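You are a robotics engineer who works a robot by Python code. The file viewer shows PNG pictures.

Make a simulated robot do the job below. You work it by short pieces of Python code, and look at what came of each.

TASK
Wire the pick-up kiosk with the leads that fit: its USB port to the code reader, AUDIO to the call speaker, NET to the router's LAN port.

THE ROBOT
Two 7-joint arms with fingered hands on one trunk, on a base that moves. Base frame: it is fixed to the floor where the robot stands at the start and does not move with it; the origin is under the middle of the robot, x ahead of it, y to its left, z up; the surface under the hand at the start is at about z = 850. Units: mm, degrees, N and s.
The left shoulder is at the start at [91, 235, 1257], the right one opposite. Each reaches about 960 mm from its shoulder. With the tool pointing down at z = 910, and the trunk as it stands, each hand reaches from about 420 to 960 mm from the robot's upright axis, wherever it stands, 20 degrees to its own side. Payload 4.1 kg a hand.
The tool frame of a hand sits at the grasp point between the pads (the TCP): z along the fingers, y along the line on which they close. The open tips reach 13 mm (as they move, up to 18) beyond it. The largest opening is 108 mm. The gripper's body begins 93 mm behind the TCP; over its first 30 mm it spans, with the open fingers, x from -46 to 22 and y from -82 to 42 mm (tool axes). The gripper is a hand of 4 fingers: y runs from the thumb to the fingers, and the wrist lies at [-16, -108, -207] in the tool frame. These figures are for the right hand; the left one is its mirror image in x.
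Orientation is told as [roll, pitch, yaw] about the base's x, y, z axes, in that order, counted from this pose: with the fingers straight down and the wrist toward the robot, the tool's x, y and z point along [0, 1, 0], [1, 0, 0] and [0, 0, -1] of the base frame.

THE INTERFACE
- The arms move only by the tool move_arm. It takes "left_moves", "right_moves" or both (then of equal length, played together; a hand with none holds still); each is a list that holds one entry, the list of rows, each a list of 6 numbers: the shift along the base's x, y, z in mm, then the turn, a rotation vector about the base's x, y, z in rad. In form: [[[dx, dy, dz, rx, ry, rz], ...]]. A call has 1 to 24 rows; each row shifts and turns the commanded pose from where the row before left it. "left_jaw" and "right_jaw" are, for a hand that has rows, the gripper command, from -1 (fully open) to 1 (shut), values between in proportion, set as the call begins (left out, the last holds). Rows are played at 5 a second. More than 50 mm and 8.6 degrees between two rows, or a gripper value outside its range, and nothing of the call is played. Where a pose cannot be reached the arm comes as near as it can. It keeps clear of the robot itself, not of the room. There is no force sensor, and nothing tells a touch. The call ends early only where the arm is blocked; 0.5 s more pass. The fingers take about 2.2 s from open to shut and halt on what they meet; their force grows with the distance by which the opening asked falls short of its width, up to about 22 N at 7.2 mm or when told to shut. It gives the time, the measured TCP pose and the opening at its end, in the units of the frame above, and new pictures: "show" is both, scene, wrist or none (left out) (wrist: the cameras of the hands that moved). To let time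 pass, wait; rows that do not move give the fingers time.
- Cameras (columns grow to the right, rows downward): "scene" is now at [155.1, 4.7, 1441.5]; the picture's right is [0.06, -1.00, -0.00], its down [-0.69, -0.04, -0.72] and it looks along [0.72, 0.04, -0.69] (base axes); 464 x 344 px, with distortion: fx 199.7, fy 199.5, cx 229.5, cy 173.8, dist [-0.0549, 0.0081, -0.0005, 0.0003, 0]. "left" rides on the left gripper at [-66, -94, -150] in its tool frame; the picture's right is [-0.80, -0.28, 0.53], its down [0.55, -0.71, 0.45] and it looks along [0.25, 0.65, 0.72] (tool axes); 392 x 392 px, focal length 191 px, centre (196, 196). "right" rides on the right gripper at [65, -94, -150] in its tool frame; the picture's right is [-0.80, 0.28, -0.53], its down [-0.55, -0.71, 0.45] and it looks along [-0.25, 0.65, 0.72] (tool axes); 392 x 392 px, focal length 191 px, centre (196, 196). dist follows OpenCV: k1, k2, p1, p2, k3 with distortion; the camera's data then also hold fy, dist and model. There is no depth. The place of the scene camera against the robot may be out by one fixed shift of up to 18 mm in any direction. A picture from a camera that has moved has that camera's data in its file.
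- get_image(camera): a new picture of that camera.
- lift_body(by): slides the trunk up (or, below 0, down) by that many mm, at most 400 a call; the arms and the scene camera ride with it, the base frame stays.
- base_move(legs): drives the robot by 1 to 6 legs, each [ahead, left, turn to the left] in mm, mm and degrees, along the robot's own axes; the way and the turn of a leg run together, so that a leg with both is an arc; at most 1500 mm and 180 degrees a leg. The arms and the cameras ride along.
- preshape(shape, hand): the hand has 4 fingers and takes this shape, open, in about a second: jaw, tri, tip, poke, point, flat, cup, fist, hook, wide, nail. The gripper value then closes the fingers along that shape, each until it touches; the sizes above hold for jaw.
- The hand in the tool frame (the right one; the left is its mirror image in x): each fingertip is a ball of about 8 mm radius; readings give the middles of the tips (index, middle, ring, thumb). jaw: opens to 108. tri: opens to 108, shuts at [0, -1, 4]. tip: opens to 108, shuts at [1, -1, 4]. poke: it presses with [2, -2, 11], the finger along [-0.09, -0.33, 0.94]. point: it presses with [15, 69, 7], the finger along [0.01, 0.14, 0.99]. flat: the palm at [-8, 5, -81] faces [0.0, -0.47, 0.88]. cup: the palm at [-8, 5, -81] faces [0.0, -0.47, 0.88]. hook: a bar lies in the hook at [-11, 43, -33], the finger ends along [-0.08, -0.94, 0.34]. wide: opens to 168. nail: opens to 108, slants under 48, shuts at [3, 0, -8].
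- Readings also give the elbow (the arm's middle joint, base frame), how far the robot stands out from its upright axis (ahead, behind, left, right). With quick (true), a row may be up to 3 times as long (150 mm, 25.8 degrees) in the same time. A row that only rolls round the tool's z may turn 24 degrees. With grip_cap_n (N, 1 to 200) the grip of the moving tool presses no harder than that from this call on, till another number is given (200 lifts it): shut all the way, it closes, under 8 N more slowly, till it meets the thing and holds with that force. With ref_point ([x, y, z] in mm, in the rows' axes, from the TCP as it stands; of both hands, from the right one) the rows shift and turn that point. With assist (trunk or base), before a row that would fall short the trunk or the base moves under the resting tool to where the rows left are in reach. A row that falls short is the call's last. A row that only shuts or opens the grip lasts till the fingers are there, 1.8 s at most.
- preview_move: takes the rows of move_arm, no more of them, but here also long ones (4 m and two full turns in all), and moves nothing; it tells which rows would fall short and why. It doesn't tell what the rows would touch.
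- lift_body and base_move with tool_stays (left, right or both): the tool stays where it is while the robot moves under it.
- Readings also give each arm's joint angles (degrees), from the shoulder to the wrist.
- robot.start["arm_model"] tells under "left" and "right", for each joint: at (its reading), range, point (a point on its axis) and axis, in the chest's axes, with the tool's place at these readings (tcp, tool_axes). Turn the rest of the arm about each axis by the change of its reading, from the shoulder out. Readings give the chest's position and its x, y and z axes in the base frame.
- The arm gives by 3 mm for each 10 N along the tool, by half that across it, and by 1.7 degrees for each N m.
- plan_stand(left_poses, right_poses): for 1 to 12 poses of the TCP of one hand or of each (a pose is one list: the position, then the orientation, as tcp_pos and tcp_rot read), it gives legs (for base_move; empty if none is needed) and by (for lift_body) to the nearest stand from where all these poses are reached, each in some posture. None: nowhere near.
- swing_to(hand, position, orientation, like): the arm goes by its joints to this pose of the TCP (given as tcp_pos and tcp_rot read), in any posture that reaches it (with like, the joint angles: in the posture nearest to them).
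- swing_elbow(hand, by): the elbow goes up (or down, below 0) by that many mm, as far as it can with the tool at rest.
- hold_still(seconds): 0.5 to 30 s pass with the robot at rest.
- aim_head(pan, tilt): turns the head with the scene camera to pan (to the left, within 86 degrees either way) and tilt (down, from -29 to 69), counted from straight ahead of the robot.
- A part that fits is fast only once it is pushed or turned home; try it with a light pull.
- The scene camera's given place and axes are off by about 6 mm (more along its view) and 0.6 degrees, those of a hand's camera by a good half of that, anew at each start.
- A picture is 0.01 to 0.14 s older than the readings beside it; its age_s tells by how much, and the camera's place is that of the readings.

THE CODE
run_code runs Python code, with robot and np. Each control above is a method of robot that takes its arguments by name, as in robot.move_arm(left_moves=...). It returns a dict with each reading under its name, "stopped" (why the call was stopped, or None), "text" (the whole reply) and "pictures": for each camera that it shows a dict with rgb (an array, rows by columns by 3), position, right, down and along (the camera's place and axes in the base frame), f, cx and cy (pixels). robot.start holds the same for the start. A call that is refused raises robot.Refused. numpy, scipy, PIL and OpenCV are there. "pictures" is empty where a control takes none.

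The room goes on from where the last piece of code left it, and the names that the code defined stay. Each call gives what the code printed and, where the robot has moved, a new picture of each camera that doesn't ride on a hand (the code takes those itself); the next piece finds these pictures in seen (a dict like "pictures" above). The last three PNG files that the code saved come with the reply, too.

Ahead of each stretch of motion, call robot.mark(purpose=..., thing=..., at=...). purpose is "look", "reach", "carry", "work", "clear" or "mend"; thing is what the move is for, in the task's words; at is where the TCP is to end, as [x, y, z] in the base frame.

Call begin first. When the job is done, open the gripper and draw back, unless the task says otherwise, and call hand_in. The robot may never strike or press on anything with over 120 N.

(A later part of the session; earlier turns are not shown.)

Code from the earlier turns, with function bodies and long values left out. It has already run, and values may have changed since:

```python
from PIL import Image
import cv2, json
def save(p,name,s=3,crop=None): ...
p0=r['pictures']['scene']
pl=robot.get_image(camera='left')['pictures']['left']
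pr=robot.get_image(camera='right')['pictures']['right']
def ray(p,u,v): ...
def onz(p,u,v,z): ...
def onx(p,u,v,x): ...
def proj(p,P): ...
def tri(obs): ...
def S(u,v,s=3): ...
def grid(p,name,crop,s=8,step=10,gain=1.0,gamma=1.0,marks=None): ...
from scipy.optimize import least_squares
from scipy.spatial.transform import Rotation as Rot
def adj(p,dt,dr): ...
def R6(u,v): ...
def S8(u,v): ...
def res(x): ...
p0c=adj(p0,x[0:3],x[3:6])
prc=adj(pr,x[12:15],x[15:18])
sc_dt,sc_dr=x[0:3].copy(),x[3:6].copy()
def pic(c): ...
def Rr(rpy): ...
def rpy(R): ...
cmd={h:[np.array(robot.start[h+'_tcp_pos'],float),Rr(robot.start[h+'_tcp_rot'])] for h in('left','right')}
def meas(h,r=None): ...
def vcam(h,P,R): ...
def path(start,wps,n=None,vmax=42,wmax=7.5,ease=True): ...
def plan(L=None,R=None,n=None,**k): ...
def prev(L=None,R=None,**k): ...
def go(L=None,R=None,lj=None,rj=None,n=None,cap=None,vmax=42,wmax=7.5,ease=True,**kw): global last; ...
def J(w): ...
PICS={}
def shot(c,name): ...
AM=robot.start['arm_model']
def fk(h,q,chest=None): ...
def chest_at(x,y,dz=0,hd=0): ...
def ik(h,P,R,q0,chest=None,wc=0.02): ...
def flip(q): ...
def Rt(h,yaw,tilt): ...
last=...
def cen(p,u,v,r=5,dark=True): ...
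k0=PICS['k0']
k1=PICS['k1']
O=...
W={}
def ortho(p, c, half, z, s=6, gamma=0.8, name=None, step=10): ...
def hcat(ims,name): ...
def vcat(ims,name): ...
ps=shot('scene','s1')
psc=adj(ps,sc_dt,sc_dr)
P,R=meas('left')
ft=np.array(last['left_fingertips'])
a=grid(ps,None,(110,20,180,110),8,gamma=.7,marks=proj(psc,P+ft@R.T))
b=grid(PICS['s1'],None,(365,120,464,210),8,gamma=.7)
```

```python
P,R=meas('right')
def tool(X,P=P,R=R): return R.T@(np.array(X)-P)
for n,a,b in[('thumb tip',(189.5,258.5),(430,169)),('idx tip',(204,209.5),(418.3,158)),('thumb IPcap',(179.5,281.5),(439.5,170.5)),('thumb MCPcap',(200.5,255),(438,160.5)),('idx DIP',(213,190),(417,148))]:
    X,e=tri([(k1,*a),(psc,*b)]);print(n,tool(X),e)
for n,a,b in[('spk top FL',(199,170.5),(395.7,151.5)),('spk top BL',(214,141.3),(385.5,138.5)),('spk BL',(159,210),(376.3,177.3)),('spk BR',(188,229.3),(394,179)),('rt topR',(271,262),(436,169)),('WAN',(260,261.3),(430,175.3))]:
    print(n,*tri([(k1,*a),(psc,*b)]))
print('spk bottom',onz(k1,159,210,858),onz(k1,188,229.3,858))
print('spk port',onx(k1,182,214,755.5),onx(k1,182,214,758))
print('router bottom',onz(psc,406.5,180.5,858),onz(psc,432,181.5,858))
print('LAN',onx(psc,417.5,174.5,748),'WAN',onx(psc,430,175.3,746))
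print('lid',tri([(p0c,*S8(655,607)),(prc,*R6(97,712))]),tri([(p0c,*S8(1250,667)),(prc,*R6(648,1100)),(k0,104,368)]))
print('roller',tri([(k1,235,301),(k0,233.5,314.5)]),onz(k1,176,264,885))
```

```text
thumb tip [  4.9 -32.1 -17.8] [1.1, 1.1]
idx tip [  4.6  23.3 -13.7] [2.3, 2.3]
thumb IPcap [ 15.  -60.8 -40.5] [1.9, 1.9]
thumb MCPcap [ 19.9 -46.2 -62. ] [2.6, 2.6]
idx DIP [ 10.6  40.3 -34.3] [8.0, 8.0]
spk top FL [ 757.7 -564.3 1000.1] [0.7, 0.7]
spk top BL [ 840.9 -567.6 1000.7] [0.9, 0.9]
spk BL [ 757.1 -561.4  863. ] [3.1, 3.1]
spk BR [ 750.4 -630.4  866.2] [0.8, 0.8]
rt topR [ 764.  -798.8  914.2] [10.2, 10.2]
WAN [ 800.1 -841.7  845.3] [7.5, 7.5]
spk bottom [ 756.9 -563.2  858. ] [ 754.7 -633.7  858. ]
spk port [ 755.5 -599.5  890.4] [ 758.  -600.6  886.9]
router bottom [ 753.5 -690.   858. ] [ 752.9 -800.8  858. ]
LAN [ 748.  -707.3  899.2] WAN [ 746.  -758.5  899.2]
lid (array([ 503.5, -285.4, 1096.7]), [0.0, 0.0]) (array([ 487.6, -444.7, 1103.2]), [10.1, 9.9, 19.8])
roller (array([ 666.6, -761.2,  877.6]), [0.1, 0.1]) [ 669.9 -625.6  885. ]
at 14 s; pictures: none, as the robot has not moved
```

```python
from scipy.spatial import cKDTree
def boxpts(c,ext,yaw=0,step=8):
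    g=[np.linspace(a,b,max(2,int(abs(b-a)/step)+1)) for a,b in ext]
    P=np.array(np.meshgrid(*g,indexing='ij')).reshape(3,-1).T
    return np.array(c)+P@Rot.from_euler('z',yaw,degrees=True).as_matrix().T
PY=-5.6
lid=boxpts([503,-285,0],[(-12,25),(-178,2),(900,1104)],PY)
lidT=cKDTree(lid)
def armcaps(h,q,chest=None):
    P,R,pp=fk(h,q,chest)
    m=AM[h];a5=np.array(m['axis'][4]);d=np.array(m['point'][5])-m['point'][4];L5=d@a5
    # forearm end: on axis 5
    T=np.eye(3)
    for i in range(4): T=T@Rot.from_rotvec(np.array(m['axis'][i])*np.radians(q[i]-m['at'][i])).as_matrix()
    A=chest[1] if chest is not None else np.array(last['chest axes']).T
    fe=pp[4]+A@T@a5*L5;e0=pp[4]-A@T@a5*np.sign(L5)*110
    s=1 if h=='right' else -1
    t=lambda v:P+R@(np.array(v)*[s,1,1])
    return [(pp[1],pp[3],60),(e0,fe,52),(fe-(pp[5]-fe)*.2,pp[5],48),(pp[5],t([-14,-60,-140]),48),(t([-14,-60,-140]),t([-14,10,-105]),36),(t([-16,-90,-180]),t([70,-98,-160]),24)]
def clr(h,q,chest=None,tree=lidT):
    return [round(tree.query(np.linspace(a,b,15))[0].min()-r) for a,b,r in armcaps(h,q,chest)]
qR=np.array(last['right_joint angles']);qL=np.array(last['left_joint angles'])
def test(h,P,R,b,dz=0,q0=None,hd=0):
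    ch=chest_at(*b,dz,hd);q,e,m=ik(h,np.array(P,float),R,(qR if h=='right' else qL) if q0 is None else q0,ch)
    print('  ',h,P,b,dz,q.round(),'err',round(e,1),'marg',round(m),'clr',clr(h,q,ch),'elb',fk(h,q,ch)[2][3].round());return q
print('pick');
for dz in(0,100):
    test('right',[571,-206,862],Rt('right',0,25),(0,0),dz);test('left',[585,177,862],Rt('left',0,25),(0,0),dz)
print('usb')
for b in((0,0),(0,-100),(60,-150),(100,-250)):
  for dz in(0,120):
    test('right',[738,-367,890],Rt('right',87,25),b,dz);test('left',[745,-250,890],Rt('left',-90,25),b,dz)
print('aud/net')
for b in((0,-300),(50,-400),(100,-300),(100,-500)):
  for dz in(0,120):
    test('left',[735,-429,890],Rt('left',-93,25),b,dz);test('left',[732,-490,890],Rt('left',-93,25),b,dz);test('right',[725,-707,890],Rt('right',90,25),b,dz)
```

```text
pick
   right [571, -206, 862] (0, 0) 0 [ 65.  49. -98. 121.  24. -93.  91.] err 0.0 marg 22 clr [41, 11, 102, 76, 84, 114] elb [ 397. -448. 1168.]
   left [585, 177, 862] (0, 0) 0 [ 59.  44. -89. 117.  23. -97.  84.] err 0.0 marg 18 clr [604, 350, 338, 338, 378, 304] elb [ 396.  428. 1124.]
   right [571, -206, 862] (0, 0) 100 [ 45.  42. -86. 107.   9. -89.  80.] err 0.0 marg 26 clr [80, 48, 103, 76, 84, 114] elb [ 343. -437. 1147.]
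   left [585, 177, 862] (0, 0) 100 [ 46.  37. -85. 103.  10. -90.  79.] err 0.0 marg 25 clr [618, 345, 338, 338, 378, 304] elb [ 356.  410. 1138.]
usb
   right [738, -367, 890] (0, 0) 0 [ 48.  59. -48.  77. 104. -53. -84.] err 0.0 marg 60 clr [105, -29, 72, 101, 137, 66] elb [ 325. -518. 1144.]
   left [745, -250, 890] (0, 0) 0 [ 80.  -3. -80.  43.  80. -34. -36.] err 0.0 marg 20 clr [325, 90, 83, 147, 151, 135] elb [ 435.   95. 1160.]
   right [738, -367, 890] (0, 0) 120 [ 42.  47. -43.  61. 101. -52. -97.] err 0.0 marg 59 clr [107, -8, 90, 101, 137, 66] elb [ 334. -471. 1194.]
   left [745, -250, 890] (0, 0) 120 [ 72. -15. -80.  21.  90. -24. -57.] err 20.6 marg 8 clr [302, 81, 73, 136, 135, 132] elb [ 385.   42. 1224.]
   right [738, -367, 890] (0, -100) 0 [ 50.  55. -53.  87.  92. -47. -66.] err 0.0 marg 57 clr [131, -17, 52, 101, 137, 66] elb [ 343. -597. 1134.]
   left [745, -250, 890] (0, -100) 0 [ 70.  13. -71.  67.  65. -41. -31.] err 0.0 marg 36 clr [341, 93, 86, 147, 151, 135] elb [ 450.  117. 1124.]
   right [738, -367, 890] (0, -100) 120 [ 44.  45. -52.  73.  92. -43. -80.] err 0.0 marg 68 clr [122, -10, 67, 101, 137, 66] elb [ 343. -556. 1189.]
   left [745, -250, 890] (0, -100) 120 [ 65.   4. -76.  47.  74. -29. -45.] err 0.0 marg 27 clr [307, 88, 80, 147, 151, 135] elb [ 424.   66. 1200.]
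   right [738, -367, 890] (60, -150) 0 [ 45.  57. -54. 104.  77. -43. -48.] err 0.0 marg 40 clr [150, 3, 37, 101, 137, 66] elb [ 378. -665. 1123.]
   left [745, -250, 890] (60, -150) 0 [ 60.  23. -68.  89.  52. -47. -21.] err 0.0 marg 46 clr [364, 98, 93, 147, 151, 135] elb [ 489.  148. 1087.]
   right [738, -367, 890] (60, -150) 120 [ 38.  48. -55.  91.  75. -38. -59.] err 0.0 marg 53 clr [151, -3, 46, 101, 137, 66] elb [ 368. -630. 1174.]
   left [745, -250, 890] (60, -150) 120 [ 54.  17. -72.  75.  50. -36. -27.] err 0.0 marg 40 clr [346, 94, 88, 147, 151, 135] elb [ 463.  120. 1155.]
   right [738, -367, 890] (100, -250) 0 [ 47.  51. -61. 112.  57. -45. -26.] err 0.0 marg 32 clr [168, 23, 28, 101, 137, 66] elb [ 440. -734. 1102.]
   left [745, -250, 890] (100, -250) 0 [ 52.  36. -63. 105.  51. -50. -22.] err 0.0 marg 39 clr [326, 97, 92, 147, 151, 135] elb [ 487.  146. 1072.]
   right [738, -367, 890] (100, -250) 120 [ 39.  43. -63.  99.  52. -37. -35.] err 0.0 marg 45 clr [183, 15, 30, 101, 137, 66] elb [ 418. -704. 1154.]
   left [745, -250, 890] (100, -250) 120 [ 44.  30. -67.  92.  46. -40. -29.] err 0.0 marg 52 clr [333, 93, 86, 147, 151, 135] elb [ 458.  121. 1134.]
aud/net
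   left [735, -429, 890] (0, -300) 0 [ 66.  16. -67.  72.  65. -44. -35.] err 0.0 marg 39 clr [170, -2, 27, 94, 135, 61] elb [ 445.  -57. 1111.]
   left [732, -490, 890] (0, -300) 0 [ 72.   9. -73.  63.  68. -39. -32.] err 0.0 marg 32 clr [115, -27, 28, 97, 138, 64] elb [ 450. -114. 1133.]
   right [725, -707, 890] (0, -300) 0 [ 43.  58. -37.  73. 103. -62. -92.] err 0.0 marg 53 clr [300, 270, 267, 298, 260, 326] elb [ 311. -822. 1126.]
   left [735, -429, 890] (0, -300) 120 [ 63.   9. -75.  55.  73. -31. -47.] err 0.0 marg 32 clr [154, -10, 34, 94, 135, 61] elb [ 427.  -99. 1195.]
   left [732, -490, 890] (0, -300) 120 [ 67.  -2. -78.  41.  81. -29. -52.] err 0.0 marg 21 clr [107, -14, 40, 97, 138, 64] elb [ 418. -174. 1209.]
   right [725, -707, 890] (0, -300) 120 [  41.   47.  -38.   56.  103.  -59. -107.] err 0.0 marg 54 clr [293, 266, 277, 298, 260, 326] elb [ 329. -776. 1194.]
   left [735, -429, 890] (50, -400) 0 [ 56.  31. -62.  95.  59. -49. -31.] err 0.0 marg 49 clr [174, 2, 25, 94, 135, 61] elb [ 460.  -44. 1080.]
   left [732, -490, 890] (50, -400) 0 [ 60.  24. -66.  90.  56. -48. -26.] err 0.0 marg 47 clr [129, -13, 26, 97, 138, 64] elb [ 476.  -92. 1085.]
   right [725, -707, 890] (50, -400) 0 [ 40.  62. -44.  98.  93. -49. -70.] err 0.0 marg 46 clr [340, 268, 260, 298, 260, 326] elb [ 335. -941. 1127.]
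   left [735, -429, 890] (50, -400) 120 [ 49.  24. -66.  81.  57. -39. -40.] err 0.0 marg 47 clr [160, -8, 29, 94, 135, 61] elb [ 435.  -73. 1147.]
   left [732, -490, 890] (50, -400) 120 [ 53.  18. -71.  76.  54. -37. -34.] err 0.0 marg 41 clr [114, -29, 29, 97, 138, 64] elb [ 451. -120. 1154.]
   right [725, -707, 890] (50, -400) 120 [ 36.  54. -50.  85.  94. -43. -82.] err 0.0 marg 59 clr [370, 269, 262, 298, 260, 326] elb [ 340. -910. 1194.]
   left [735, -429, 890] (100, -300) 0 [ 60.  22. -70.  95.  47. -49. -15.] err 0.0 marg 45 clr [207, 19, 22, 94, 135, 61] elb [ 526.   -6. 1079.]
   left [732, -490, 890] (100, -300) 0 [ 65.  15. -75.  88.  47. -46. -10.] err 0.0 marg 38 clr [162, 13, 25, 97, 138, 64] elb [ 539.  -60. 1095.]
   right [725, -707, 890] (100, -300) 0 [ 31.  72. -38.  98. 106. -50. -84.] err 0.0 marg 46 clr [267, 270, 263, 298, 260, 326] elb [ 323. -883. 1157.]
   left [735, -429, 890] (100, -300) 120 [ 52.  16. -74.  82.  43. -38. -21.] err 0.0 marg 39 clr [196, 10, 22, 94, 135, 61] elb [ 493.  -29. 1142.]
   left [732, -490, 890] (100, -300) 120 [ 57.   9. -80.  74.  42. -35. -15.] err 0.0 marg 32 clr [145, -2, 24, 97, 138, 64] elb [ 506.  -85. 1158.]
   right [725, -707, 890] (100, -300) 120 [ 28.  62. -42.  85. 105. -46. -96.] err 0.0 marg 59 clr [307, 275, 269, 298, 260, 326] elb [ 335. -853. 1211.]
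   left [735, -429, 890] (100, -500) 0 [ 47.  45. -58. 110.  60. -50. -33.] err 0.0 marg 34 clr [147, 1, 26, 94, 135, 61] elb [ 454.  -49. 1077.]
   left [732, -490, 890] (100, -500) 0 [ 50.  38. -61. 108.  54. -51. -26.] err 0.0 marg 36 clr [112, -12, 26, 97, 138, 64] elb [ 478.  -91. 1068.]
   right [725, -707, 890] (100, -500) 0 [ 40.  60. -52. 113.  73. -44. -45.] err 0.0 marg 31 clr [366, 274, 268, 298, 260, 326] elb [  388. -1033.  1115.]
   left [735, -429, 890] (100, -500) 120 [ 40.  38. -62.  98.  56. -40. -42.] err 0.0 marg 46 clr [155, -10, 30, 94, 135, 61] elb [ 432.  -75. 1142.]
   left [732, -490, 890] (100, -500) 120 [ 43.  32. -66.  95.  49. -41. -34.] err 0.0 marg 49 clr [113, -29, 29, 97, 138, 64] elb [ 451. -116. 1133.]
   right [725, -707, 890] (100, -500) 120 [ 35.  53. -58. 101.  69. -36. -54.] err 0.0 marg 43 clr [412, 270, 264, 298, 260, 326] elb [  383. -1006.  1180.]
at 14 s; pictures: none, as the robot has not moved
```

```python
def ikz(h,P,R,q0,chest,ez):
    rg=np.array(AM[h]['range'])
    def f(q):
        p,r,pp=fk(h,q,chest)
        return np.r_[p-P,200*Rot.from_matrix(r@R.T).as_rotvec(),0.1*(pp[3][2]-ez)]
    s=least_squares(f,np.clip(q0,rg[:,0]+.1,rg[:,1]-.1),bounds=(rg[:,0],rg[:,1]),max_nfev=50)
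    return s.x,np.linalg.norm(s.fun[:6]),np.minimum(s.x-rg[:,0],rg[:,1]-s.x).min()
def scan(h,P,R,b,dz,hd=0,ezs=(1150,1220,1290,1360)):
    ch=chest_at(*b,dz,hd);q=ik(h,np.array(P,float),R,qR if h=='right' else qL,ch)[0];out=[]
    for ez in ezs:
        q,e,m=ikz(h,np.array(P,float),R,q,ch,ez)
        c=clr(h,q,ch);out.append(f"ez{fk(h,q,ch)[2][3][2]:.0f} e{e:.0f} m{m:.0f} c{min(c[:2])}/{c[2]}")
    print(h,P,b,dz,' | '.join(out))
for tilt in(20,):
  for b in((0,0),(0,-120),(80,-120),(80,-250)):
    for dz in(0,90,180):
        scan('right',[738,-367,890],Rt('right',87,tilt),b,dz)
  for b in((0,-350),(80,-300),(80,-400)):
    for dz in(0,90,180):
        scan('left',[732,-490,890],Rt('left',-93,tilt),b,dz)
```

```text
right [738, -367, 890] (0, 0) 0 ez1150 e0 m57 c-20/94 | ez1220 e0 m35 c19/106 | ez1283 e0 m0 c62/118 | ez1285 e1 m0 c63/117
right [738, -367, 890] (0, 0) 90 ez1150 e0 m50 c-26/104 | ez1220 e0 m48 c16/111 | ez1290 e0 m7 c65/118 | ez1299 e1 m0 c72/118
right [738, -367, 890] (0, 0) 180 ez1203 e2 m34 c-2/116 | ez1220 e0 m26 c9/118 | ez1284 e0 m3 c48/118 | ez1296 e3 m0 c54/115
right [738, -367, 890] (0, -120) 0 ez1150 e0 m60 c1/71 | ez1220 e0 m50 c24/77 | ez1290 e0 m16 c61/104 | ez1310 e1 m0 c76/117
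right [738, -367, 890] (0, -120) 90 ez1150 e0 m61 c-15/81 | ez1220 e0 m60 c20/83 | ez1290 e0 m29 c58/103 | ez1323 e1 m0 c84/118
right [738, -367, 890] (0, -120) 180 ez1153 e0 m35 c-30/115 | ez1220 e0 m55 c10/99 | ez1290 e0 m36 c56/113 | ez1326 e1 m0 c87/118
right [738, -367, 890] (80, -120) 0 ez1150 e0 m40 c16/58 | ez1220 e0 m40 c28/59 | ez1290 e0 m41 c49/67 | ez1346 e0 m0 c97/117
right [738, -367, 890] (80, -120) 90 ez1150 e0 m49 c4/67 | ez1220 e0 m49 c26/64 | ez1290 e0 m49 c48/68 | ez1358 e0 m0 c106/118
right [738, -367, 890] (80, -120) 180 ez1150 e0 m58 c-22/84 | ez1220 e0 m61 c18/78 | ez1290 e0 m61 c50/80 | ez1360 e0 m6 c106/118
right [738, -367, 890] (80, -250) 0 ez1150 e0 m38 c37/45 | ez1220 e0 m38 c41/43 | ez1290 e0 m31 c49/46 | ez1303 e1 m24 c65/63
right [738, -367, 890] (80, -250) 90 ez1150 e0 m47 c28/49 | ez1220 e0 m47 c36/45 | ez1290 e0 m39 c45/44 | ez1305 e1 m30 c64/62
right [738, -367, 890] (80, -250) 180 ez1150 e0 m53 c7/63 | ez1220 e0 m59 c29/53 | ez1290 e0 m51 c39/44 | ez1317 e1 m35 c48/48
left [732, -490, 890] (0, -350) 0 ez1150 e0 m39 c-14/48 | ez1220 e0 m40 c10/47 | ez1290 e0 m3 c56/84 | ez1293 e1 m0 c58/85
left [732, -490, 890] (0, -350) 90 ez1150 e0 m27 c-37/60 | ez1220 e0 m32 c7/55 | ez1290 e0 m12 c55/86 | ez1296 e1 m0 c62/94
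left [732, -490, 890] (0, -350) 180 ez1236 e7 m15 c7/78 | ez1248 e6 m15 c16/82 | ez1259 e6 m15 c26/85 | ez1267 e7 m16 c33/86
left [732, -490, 890] (80, -300) 0 ez1150 e0 m39 c23/40 | ez1220 e0 m40 c31/41 | ez1286 e0 m22 c54/77 | ez1289 e2 m22 c53/75
left [732, -490, 890] (80, -300) 90 ez1150 e0 m31 c4/42 | ez1220 e0 m34 c21/40 | ez1289 e0 m23 c48/70 | ez1292 e2 m22 c48/69
left [732, -490, 890] (80, -300) 180 ez1158 e0 m9 c-35/71 | ez1170 e1 m0 c-26/87 | ez1172 e2 m0 c-25/89 | ez1175 e4 m0 c-23/91
left [732, -490, 890] (80, -400) 0 ez1150 e0 m50 c18/40 | ez1220 e0 m49 c28/41 | ez1289 e0 m24 c58/81 | ez1292 e1 m23 c58/81
left [732, -490, 890] (80, -400) 90 ez1150 e0 m45 c1/43 | ez1220 e0 m48 c19/40 | ez1290 e0 m29 c44/61 | ez1295 e1 m26 c55/77
left [732, -490, 890] (80, -400) 180 ez1150 e0 m32 c-37/57 | ez1220 e0 m40 c6/45 | ez1290 e0 m37 c28/41 | ez1303 e1 m29 c37/55
at 14 s; pictures: none, as the robot has not moved
```

```python
TH=22
Rw=[([640,-430,1090],Rt('right',0,5)),([600,-250,1070],Rt('right',0,15)),([575,-195,990],Rt('right',0,TH))]
Lw=[([590,165,990],Rt('left',0,TH))]
q=qR
for P,R in Rw:
    q,e,m=ik('right',np.array(P,float),R,q);print(q.round(),round(m),clr('right',q),fk('right',q)[2][3])
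pv=prev(L=Lw,R=Rw)
if 'short' not in pv['text']:
    robot.mark(purpose='reach',thing='USB lead',at=[571,-206,862])
    go(L=Lw,R=Rw,lj=J(26),rj=J(26))
    print(last['text']);print(clr('right',last['right_joint angles']))
    hcat([cv2.resize(shot('left','l1')['rgb'],None,fx=2,fy=2),cv2.resize(shot('right','r1')['rgb'],None,fx=2,fy=2)],'a.png')
```

```text
[ 51.  84. -47. 116.  62. -67.  48.] 28 [256, 109, 106, 95, 107, 117] [ 232.8 -592.9 1263.3]
[ 87.  71. -90. 132.  50. -81.  82.] 12 [209, 103, 105, 72, 77, 133] [ 343.5 -515.1 1333.3]
[  89.   56. -105.  132.   43.  -88.   97.] 12 [162, 74, 109, 82, 89, 127] [ 408.4 -444.4 1315.5]
12 every row is in reach
left fingertips at the last pose, as now bent (base frame): [[649.0, 166.0, 989.0], [584.0, 155.0, 1043.0], [581.0, 168.0, 1056.0], [527.0, 173.0, 992.0]]
right fingertips at the last pose, as now bent (base frame): [[599.0, -191.0, 997.0], [571.0, -185.0, 1041.0], [567.0, -198.0, 1056.0], [545.0, -193.0, 999.0]]
STOPPED stopped in row 4 (left hand): the arm was blocked; the commanded pose is now the measured one
time: 15.2
left_tcp_pos: [625.9, 218.0, 1232.9]
left_tcp_rot: [2.8, 0.1, 0.0]
left_width: 49.3
left_shape: nail
left_fingertips: [[-0.1, 29.4, -6.8], [9.3, -4.0, -51.8], [27.1, -6.4, -58.8], [1.2, -31.6, -8.0]]
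left_joint angles: [71.7, 60.1, -38.1, 122.3, 66.1, -104.1, 65.4]
left_elbow: [377.9, 490.0, 1270.9]
right_tcp_pos: [648.6, -533.5, 1055.3]
right_tcp_rot: [-1.7, -0.1, 0.2]
right_width: 14.9
right_shape: nail
right_fingertips: [[4.6, 5.5, -13.7], [-9.7, -4.2, -55.1], [-26.9, -8.3, -64.8], [3.5, -7.0, -13.4]]
right_joint angles: [36.8, 85.7, -36.0, 103.6, 69.2, -56.8, 31.8]
right_elbow: [196.2, -603.5, 1250.1]
left joints allow a turn about the tool's z of: [210.0, -150.0]
right joints allow a turn about the tool's z of: [160.0, -110.0]
trunk travel left (down, up): [-755.0, 185.0]
robot x, y, heading: [-0.5, -0.4, -0.1]
stands out: [703.0, 289.0, 567.0, 675.0]
chest position: [5.3, -2.2, 1246.1]
chest axes: [[1.0, 0.0003, -0.0046], [-0.0003, 1.0, 0.0018], [0.0046, -0.0018, 1.0]]
head pan, tilt: [3.2, 43.6]
stopped in row 4 (left hand): the arm was blocked; the commanded pose is now the measured one
left n 12 pos [ 625.9  218.  1232.9] rot [2.8, 0.1, 0.0] err [0. 0. 0.] [0. 0. 0.] w 49.3
right n 12 pos [ 648.6 -533.5 1055.3] rot [-1.7, -0.1, 0.2] err [0. 0. 0.] [0. 0. 0.] w 14.9
time: 15.2
left_tcp_pos: [625.9, 218.0, 1232.9]
left_tcp_rot: [2.8, 0.1, 0.0]
left_width: 49.3
left_shape: nail
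left_fingertips: [[-0.1, 29.4, -6.8], [9.3, -4.0, -51.8], [27.1, -6.4, -58.8], [1.2, -31.6, -8.0]]
left_joint angles: [71.7, 60.1, -38.1, 122.3, 66.1, -104.1, 65.4]
left_elbow: [377.9, 490.0, 1270.9]
right_tcp_pos: [648.6, -533.5, 1055.3]
right_tcp_rot: [-1.7, -0.1, 0.2]
right_width: 14.9
right_shape: nail
right_fingertips: [[4.6, 5.5, -13.7], [-9.7, -4.2, -55.1], [-26.9, -8.3, -64.8], [3.5, -7.0, -13.4]]
right_joint angles: [36.8, 85.7, -36.0, 103.6, 69.2, -56.8, 31.8]
right_elbow: [196.2, -603.5, 1250.1]
left joints allow a turn about the tool's z of: [210.0, -150.0]
right joints allow a turn about the tool's z of: [160.0, -110.0]
trunk travel left (down, up): [-755.0, 185.0]
robot x, y, heading: [-0.5, -0.4, -0.1]
stands out: [703.0, 289.0, 567.0, 675.0]
chest position: [5.3, -2.2, 1246.1]
chest axes: [[1.0, 0.0003, -0.0046], [-0.0003, 1.0, 0.0018], [0.0046, -0.0018, 1.0]]
head pan, tilt: [3.2, 43.6]
stopped in row 4 (left hand): the arm was blocked; the commanded pose is now the measured one
[278, 87, 85, 94, 106, 91]
at 15 s; pictures: scene, a.png
```

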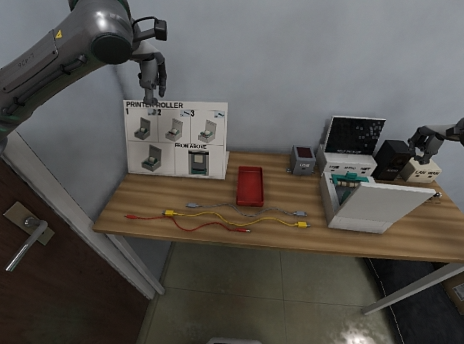

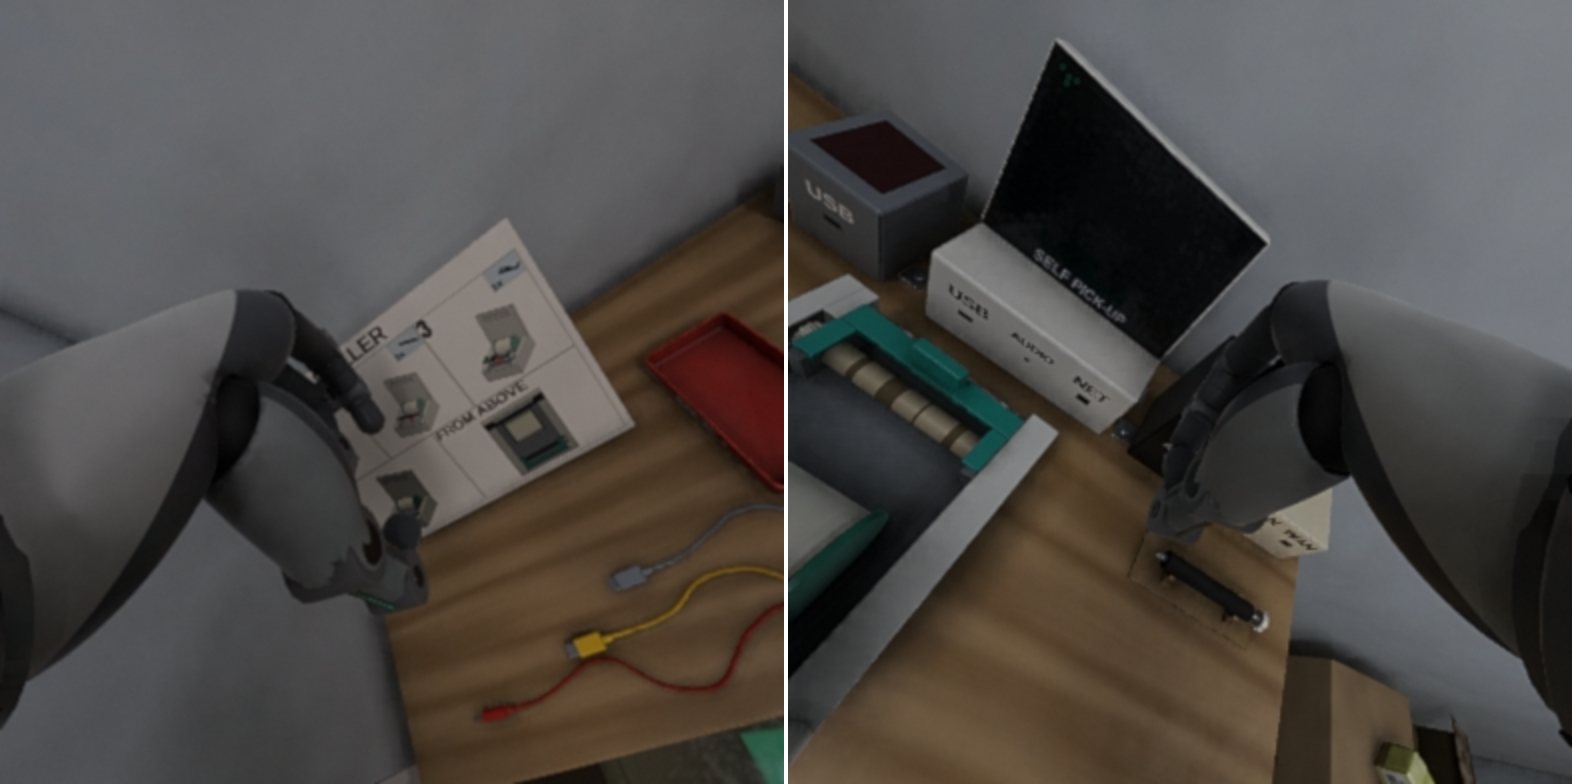

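```python
ps=shot('scene','s2');psc=adj(ps,sc_dt,sc_dr)
grid(p0,'a.png',(0,0,200,344),4,step=20,gamma=.6)
grid(ps,'b.png',(0,0,200,344),4,step=20,gamma=.6)
for uv in[(163,293),(173,243),(150,305),(137,343)]: print(uv,onz(p0c,*uv,0))
print('table L',onz(p0c,92.5,228,858),onz(p0c,127,173,858))
print(robot.preview_move(left_moves=[[[0,0,0,0,0,0]]])['text'])
```

```text
(163, 293) [501.1 473.    0. ]
(173, 243) [851.6 494.7   0. ]
(150, 305) [426.5 536.1   0. ]
(137, 343) [231.9 549.6   0. ]
table L [470.2 493.5 858. ] [737.2 487.5 858. ]
every row is in reach
left fingertips at the last pose, as now bent (base frame): [[645.0, 217.0, 1243.0], [619.0, 228.0, 1286.0], [616.0, 244.0, 1295.0], [599.0, 219.0, 1244.0]]
at 16 s; pictures: scene, a.png, b.png
```

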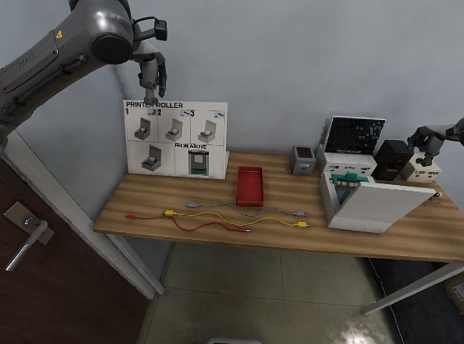

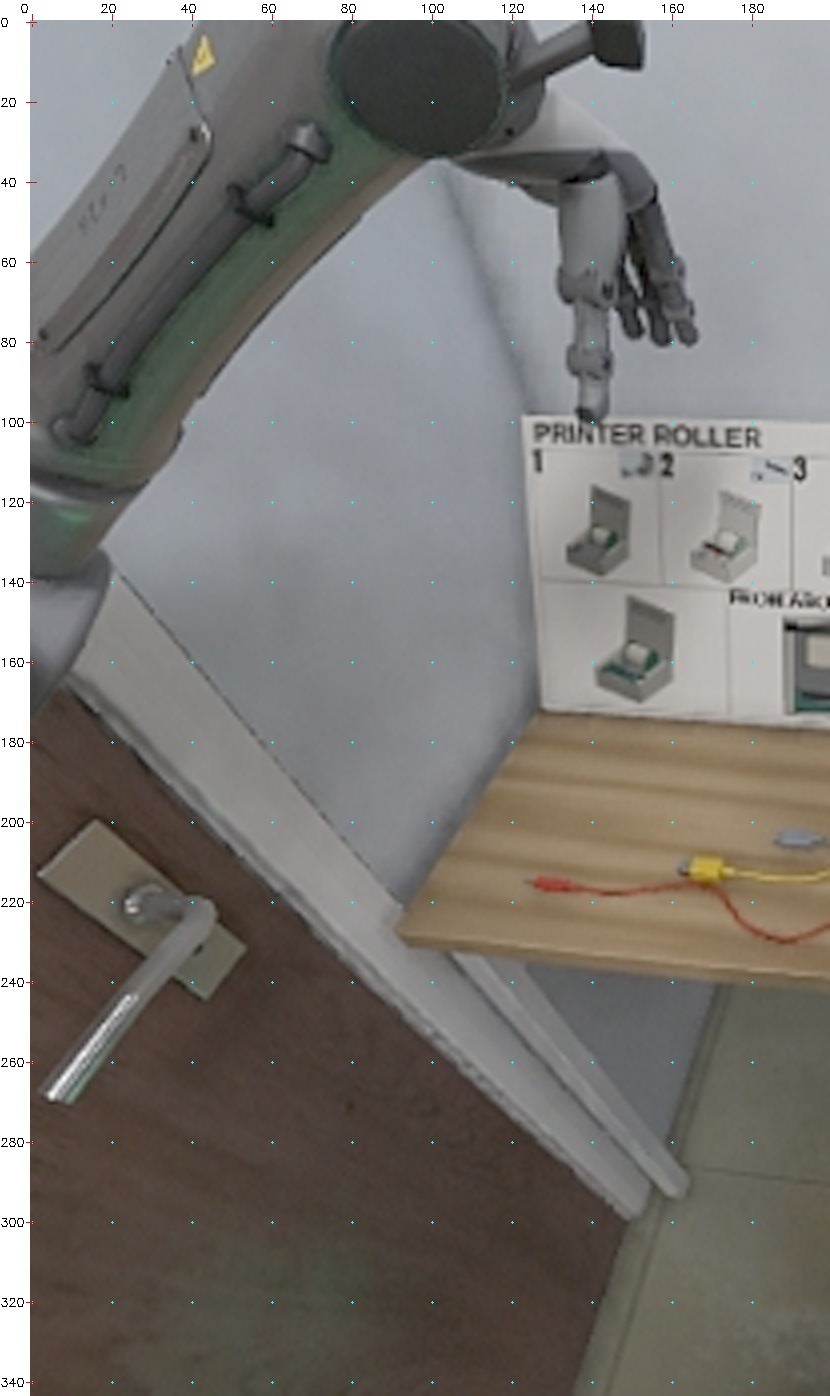

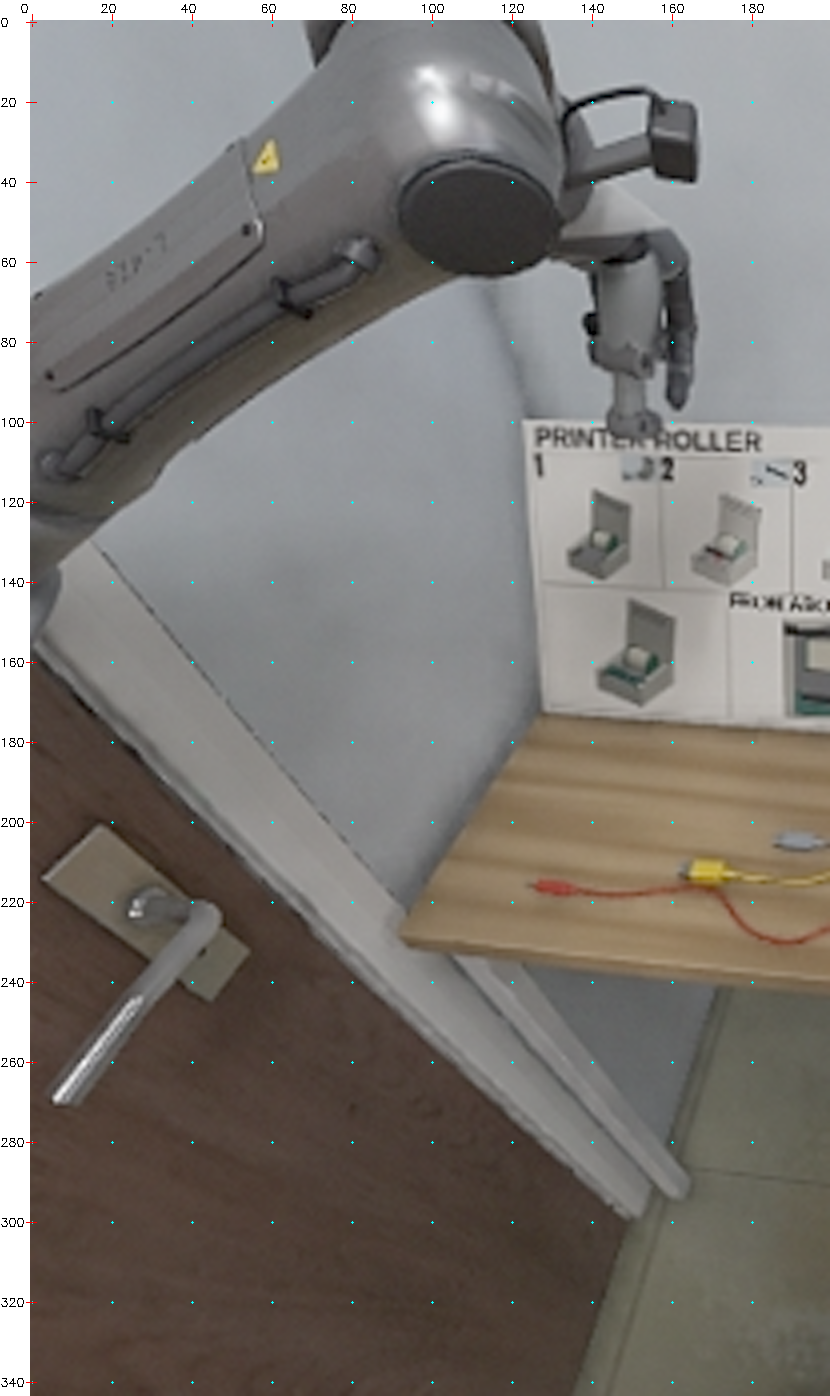

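```python
robot.mark(purpose='look',thing='free room to the right of the robot',at=list(map(float,last['right_tcp_pos'])))
last=robot.aim_head(pan=-42,tilt=44)
print(last['text'])
p=shot('scene','s3');grid(p,'a.png',(0,0,464,344),3,step=20,gamma=.7)
def ony(p,u,v,y):
    o,d=ray(p,u,v); return o+d*(y-o[1])/d[1]
print('handle',ony(p0c,26,220,565),ony(p0c,43,223,505),ony(p0c,6,268,505))
```

```text
time: 17.2
left_tcp_pos: [623.9, 219.4, 1234.9]
left_tcp_rot: [2.8, 0.1, 0.0]
left_width: 13.1
left_shape: nail
left_fingertips: [[-4.2, 7.5, -13.0], [9.0, -2.5, -61.3], [28.0, -5.2, -70.6], [-3.0, -6.6, -12.9]]
left_joint angles: [71.7, 60.1, -38.0, 122.4, 66.2, -104.1, 65.5]
left_elbow: [378.1, 487.0, 1268.0]
right_tcp_pos: [647.3, -533.5, 1053.9]
right_tcp_rot: [-1.7, -0.1, 0.1]
right_width: 25.6
right_shape: nail
right_fingertips: [[2.0, 21.6, -6.9], [-9.2, -4.1, -51.3], [-27.1, -8.5, -60.8], [-0.5, -20.8, -9.0]]
right_joint angles: [36.6, 85.8, -36.0, 103.5, 69.3, -56.6, 31.7]
right_elbow: [193.3, -606.8, 1250.3]
trunk travel left (down, up): [-755.0, 185.0]
robot x, y, heading: [-0.5, -0.4, -0.1]
stands out: [710.0, 289.0, 568.0, 674.0]
chest position: [5.0, -1.7, 1247.4]
chest axes: [[1.0, 0.0, -0.0039], [0.0, 1.0, 0.001], [0.0039, -0.001, 1.0]]
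head pan, tilt: [-42.0, 44.0]
handle [ 397.5  565.  1008.2] [ 390.1  505.  1013. ] [ 275.1  505.  1015.7]
at 17 s; pictures: scene, a.png
```

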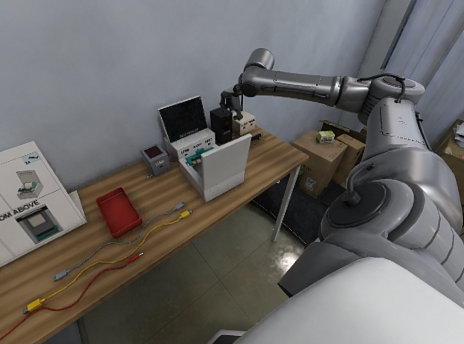

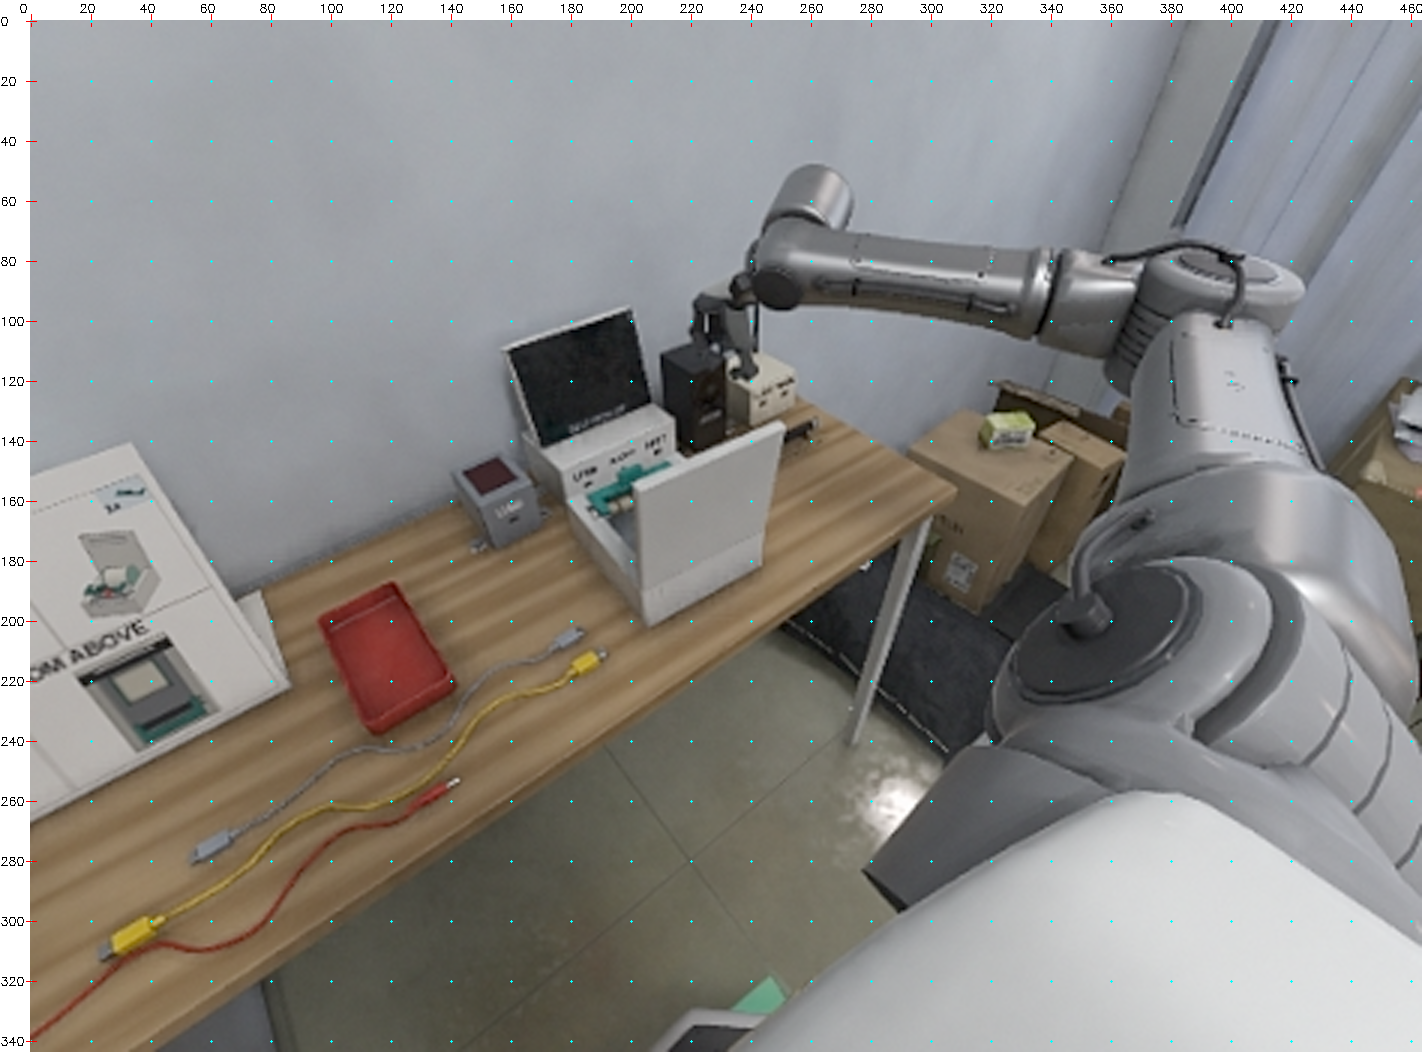

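```python
p=PICS['s3']
print('mat',onz(p,305,243,0),onz(p,250,202,0),'leg',onz(p,274,241,0),'box',onz(p,315,197,0),onz(p,430,155,0),'tblcorner',onz(p,308,156,858))
robot.mark(purpose='mend',thing='left elbow away from the door',at=[624,100,1235])
last=robot.base_move(legs=[[0,-120,0]],tool_stays='right')
print(last['text'])
for h in('left','right'): cmd[h]=list(meas(h))
qR=np.array(last['right_joint angles']);qL=np.array(last['left_joint angles'])
Rw=[([640,-430,1090],Rt('right',0,7)),([600,-250,1070],Rt('right',0,15)),([575,-195,990],Rt('right',0,TH))]
Lw=[([590,165,990],Rt('left',0,TH))]
q=qR
for P,R in Rw+[([571,-206,862],Rt('right',0,TH))]:
    q,e,m=ik('right',np.array(P,float),R,q);print(q.round(),round(m),clr('right',q),fk('right',q)[2][3])
q=qL
for P,R in [([607,135,1110],Rt('left',0,12))]+Lw+[([585,177,862],Rt('left',0,TH))]:
    q,e,m=ik('left',np.array(P,float),R,q);print(q.round(),round(m),fk('left',q)[2][3])
```

```text
mat [ 270.5 -984.     0. ] [ 834.5 -956.2   -0. ] leg [ 444.4 -819.6    0. ] box [  465.3 -1450.9     0. ] [ -157.7 -3104.3     0. ] tblcorner [ 420.5 -826.5  858. ]
time: 20.6
left_tcp_pos: [624.7, 99.2, 1232.7]
left_tcp_rot: [2.7, 0.1, 0.0]
left_width: 24.7
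left_shape: nail
left_fingertips: [[-0.4, 20.5, -6.7], [8.9, -3.6, -51.1], [26.0, -6.8, -59.9], [0.3, -22.3, -9.2]]
left_joint angles: [71.7, 60.1, -38.0, 122.4, 66.2, -104.1, 65.5]
left_elbow: [378.9, 367.0, 1266.9]
right_tcp_pos: [647.0, -533.2, 1054.4]
right_tcp_rot: [-1.8, -0.2, 0.1]
right_width: 25.6
right_shape: nail
right_fingertips: [[2.0, 21.6, -6.9], [-9.2, -4.1, -51.3], [-27.1, -8.5, -60.8], [-0.5, -20.8, -9.0]]
right_joint angles: [41.5, 78.1, -38.4, 115.6, 57.3, -68.1, 48.5]
right_elbow: [236.4, -707.9, 1219.8]
trunk travel left (down, up): [-754.0, 186.0]
robot x, y, heading: [-1.1, -121.7, 0.1]
stands out: [710.0, 289.0, 569.0, 664.0]
chest position: [5.3, -121.6, 1246.8]
chest axes: [[1.0, -0.0007, -0.004], [0.0007, 1.0, 0.0002], [0.004, -0.0002, 1.0]]
head pan, tilt: [-42.0, 44.0]
[ 66.  75. -63. 123.  55. -76.  66.] 21 [251, 103, 99, 95, 107, 114] [ 303.4 -675.6 1276.7]
[  99.   53. -100.  128.   56.  -83.   97.] 16 [222, 101, 101, 72, 77, 133] [ 415.8 -530.2 1377. ]
[ 100.   37. -110.  124.   54.  -86.  109.] 20 [189, 77, 99, 82, 89, 127] [ 458.4 -431.7 1354.9]
[  81.   33. -110.  116.   37.  -90.  108.] 25 [56, -13, 83, 69, 78, 105] [ 462.3 -445.8 1219. ]
[ 78.  72. -73. 131.  55. -85.  75.] 13 [ 333.6  408.2 1310.4]
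[ 76.  69. -94. 131.  36. -84.  83.] 13 [ 345.5  401.4 1281. ]
[ 55.  62. -88. 121.  19. -81.  81.] 23 [ 329.   401.5 1166.3]
at 21 s; pictures: scene
```

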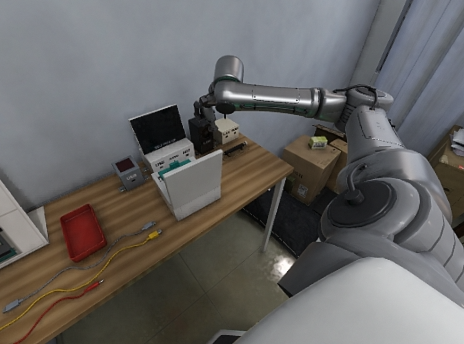

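```python
def scan2(h,P,R,q,ezs,ch=None):
    q=ik(h,np.array(P,float),R,q,ch)[0];out=[]
    for ez in ezs:
        q2,e,m=ikz(h,np.array(P,float),R,q,ch,ez)
        c=clr(h,q2,ch);out.append(f"{fk(h,q2,ch)[2][3].round()} e{e:.0f} m{m:.0f} c{min(c[:2])}/{c[2]}")
    print(h,P,' | '.join(out))
for P,R in Rw+[([571,-206,862],Rt('right',0,TH)),([526,-204,864],Rt('right',0,TH))]:
    scan2('right',P,R,qR,(1100,1170,1240,1310))
```

```text
right [640, -430, 1090] [ 329. -613. 1100.] e0 m12 c45/106 | [ 316. -654. 1170.] e0 m22 c79/102 | [ 307. -673. 1240.] e0 m21 c100/100 | [ 301. -674. 1310.] e0 m20 c102/98
right [600, -250, 1070] [ 418. -521. 1144.] e1 m0 c4/108 | [ 421. -530. 1170.] e0 m3 c26/108 | [ 424. -546. 1240.] e0 m12 c83/104 | [ 422. -546. 1310.] e0 m16 c99/102
right [575, -195, 990] [ 437. -471. 1141.] e1 m0 c-23/118 | [ 445. -473. 1170.] e0 m3 c5/116 | [ 457. -471. 1240.] e0 m11 c43/110 | [ 461. -453. 1310.] e0 m20 c65/103
right [571, -206, 862] [ 418. -478. 1100.] e0 m12 c-21/93 | [ 448. -466. 1170.] e0 m19 c-23/89 | [ 467. -434. 1240.] e0 m28 c-9/81 | [ 473. -377. 1310.] e0 m19 c7/69
right [526, -204, 864] [ 417. -480. 1100.] e0 m7 c-17/110 | [ 448. -464. 1170.] e0 m14 c-15/110 | [ 468. -429. 1240.] e0 m21 c11/106 | [ 474. -370. 1310.] e0 m19 c30/98
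at 21 s; pictures: none, as the robot has not moved
```

```python
for b in((0,-120),(-60,-120)):
  for dz in(80,130,180):
    ch=chest_at(*b,dz);print(b,dz)
    scan2('right',[571,-206,862],Rt('right',0,TH),qR,(1150,1210,1270,1330),ch)
    scan2('right',[738,-367,890],Rt('right',87,TH),qR,(1200,1250,1300,1350),ch)
    for P,R in(([585,177,862],Rt('left',0,TH)),([757,-250,890],Rt('left',-90,TH))):
        q,e,m=ik('left',np.array(P,float),R,qL,ch);print('   left',P,q.round(),round(e),round(m),fk('left',q,ch)[2][3])
```

```text
(0, -120) 80
right [571, -206, 862] [ 407. -466. 1150.] e0 m21 c-4/93 | [ 440. -449. 1210.] e0 m26 c-5/87 | [ 464. -412. 1270.] e0 m27 c-1/77 | [ 475. -353. 1330.] e0 m13 c14/65
right [738, -367, 890] [ 365. -586. 1200.] e0 m66 c6/71 | [ 388. -581. 1250.] e0 m50 c29/78 | [ 416. -555. 1300.] e0 m22 c60/100 | [ 431. -531. 1323.] e0 m0 c80/111
   left [585, 177, 862] [ 40.  54. -78. 110.   9. -78.  74.] 0 34 [ 296.9  386.  1153.6]
   left [757, -250, 890] [ 68.   8. -73.  51.  79. -35. -47.] 0 31 [ 438.7   67.4 1182.8]
(0, -120) 130
right [571, -206, 862] [ 376. -459. 1150.] e0 m24 c25/93 | [ 419. -446. 1210.] e0 m28 c6/89 | [ 451. -412. 1270.] e0 m28 c4/79 | [ 470. -352. 1330.] e0 m13 c15/65
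right [738, -367, 890] [ 357. -560. 1200.] e0 m66 c2/78 | [ 382. -565. 1250.] e0 m54 c27/83 | [ 412. -545. 1300.] e0 m27 c59/103 | [ 432. -518. 1327.] e0 m0 c82/111
   left [585, 177, 862] [ 33.  49. -73. 102.   4. -75.  71.] 0 40 [ 276.   368.3 1158.6]
   left [757, -250, 890] [ 66.   1. -71.  36.  87. -33. -62.] 0 24 [ 422.2   24.1 1216.9]
(0, -120) 180
right [571, -206, 862] [ 334. -443. 1150.] e0 m29 c51/93 | [ 389. -439. 1210.] e0 m31 c24/91 | [ 432. -410. 1270.] e0 m30 c11/82 | [ 459. -352. 1330.] e0 m13 c18/67
right [738, -367, 890] [ 348. -517. 1200.] e0 m56 c-5/90 | [ 374. -536. 1250.] e0 m57 c26/93 | [ 407. -524. 1300.] e0 m29 c59/109 | [ 430. -497. 1327.] e0 m0 c83/111
   left [585, 177, 862] [ 33.  46. -78.  94.   1. -69.  76.] 0 46 [ 279.8  353.3 1195.9]
   left [757, -250, 890] [ 64.  -7. -64.  21.  91. -31. -78.] 13 16 [ 400.1  -18.1 1253.6]
(-60, -120) 80
right [571, -206, 862] [ 352. -452. 1150.] e0 m27 c42/93 | [ 383. -439. 1210.] e0 m33 c26/91 | [ 405. -406. 1270.] e0 m29 c22/84 | [ 415. -348. 1330.] e0 m13 c32/72
right [738, -367, 890] [ 349. -520. 1200.] e0 m52 c0/90 | [ 371. -509. 1250.] e0 m30 c32/103 | [ 390. -477. 1281.] e0 m0 c57/111 | [ 390. -478. 1283.] e1 m0 c58/110
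   left [585, 177, 862] [ 43.  50. -76. 100.  14. -74.  70.] 0 41 [ 263.8  361.8 1152.9]
   left [757, -250, 890] [ 73.  -4. -60.  21.  91. -37. -75.] 20 19 [ 366.3  -17.3 1206.7]
(-60, -120) 130
right [571, -206, 862] [ 322. -439. 1150.] e0 m31 c55/93 | [ 362. -432. 1210.] e0 m35 c37/92 | [ 393. -403. 1270.] e0 m31 c27/85 | [ 410. -346. 1330.] e0 m13 c33/73
right [738, -367, 890] [ 345. -472. 1200.] e0 m40 c-3/101 | [ 368. -476. 1250.] e0 m36 c31/110 | [ 388. -440. 1276.] e1 m0 c55/111 | [ 388. -444. 1279.] e2 m0 c56/109
   left [585, 177, 862] [ 37.  44. -71.  92.   8. -70.  67.] 0 45 [ 244.7  341.4 1156.9]
   left [757, -250, 890] [ 69.  -5. -63.  21.  91. -31. -76.] 35 18 [ 356.   -15.2 1231.3]
(-60, -120) 180
right [571, -206, 862] [ 282. -415. 1150.] e0 m36 c73/93 | [ 334. -420. 1210.] e0 m38 c50/93 | [ 374. -396. 1270.] e0 m33 c35/87 | [ 399. -343. 1330.] e0 m13 c37/74
right [738, -367, 890] [ 356. -417. 1244.] e8 m22 c16/101 | [ 362. -415. 1252.] e7 m19 c23/101 | [ 366. -412. 1259.] e7 m17 c28/101 | [ 369. -410. 1264.] e8 m15 c32/101
   left [585, 177, 862] [ 33.  39. -70.  83.   3. -64.  66.] 0 51 [ 233.7  318.8 1176.6]
   left [757, -250, 890] [ 65.  -6. -66.  21.  91. -25. -77.] 54 17 [ 344.6  -13.  1257.7]
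at 21 s; pictures: none, as the robot has not moved
```

```python
s3=PICS['s3'];s3c=adj(s3,sc_dt,np.zeros(3));s4=adj(seen['scene'],sc_dt,np.zeros(3));PICS['s4']=seen['scene']
mk=np.array([[503,-285,1097],[486,-457,1100],[519.5,-287.6,858],[717.6,-309,927]])
a=grid(s3,None,(175,120,265,210),7,marks=proj(s3c,mk));b=grid(s4,None,(145,135,235,225),7,marks=proj(s4,mk));hcat([a,b],'a.png')
a=grid(pr,None,(100,230,240,330),6,marks=proj(prc,mk));b=grid(k0,None,(0,285,130,392),6,marks=proj(k0,mk));hcat([a,b],'b.png')
for b in((-70,-120),(-100,-120)):
    ch=chest_at(*b,4);print(b)
    scan2('right',[571,-206,862],Rt('right',0,TH),qR,(1150,1210,1270,1330),ch)
    scan2('right',[575,-195,990],Rt('right',0,TH),qR,(1150,1210,1270,1330),ch)
```

```text
(-70, -120)
right [571, -206, 862] [ 372. -460. 1150.] e0 m25 c25/93 | [ 391. -442. 1210.] e0 m32 c21/90 | [ 402. -406. 1270.] e0 m28 c23/84 | [ 401. -345. 1330.] e0 m13 c37/73
right [575, -195, 990] [ 373. -458. 1150.] e0 m8 c28/123 | [ 385. -464. 1210.] e0 m15 c50/119 | [ 391. -456. 1270.] e0 m23 c66/114 | [ 392. -435. 1330.] e0 m32 c82/108
(-100, -120)
right [571, -206, 862] [ 345. -451. 1150.] e0 m28 c43/93 | [ 363. -434. 1210.] e0 m36 c35/92 | [ 373. -398. 1270.] e0 m28 c35/86 | [ 370. -333. 1330.] e0 m11 c47/76
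right [575, -195, 990] [ 345. -449. 1150.] e0 m12 c49/124 | [ 357. -456. 1210.] e0 m18 c59/120 | [ 363. -448. 1270.] e0 m26 c73/116 | [ 363. -427. 1330.] e0 m36 c87/111
at 21 s; pictures: a.png, b.png
```

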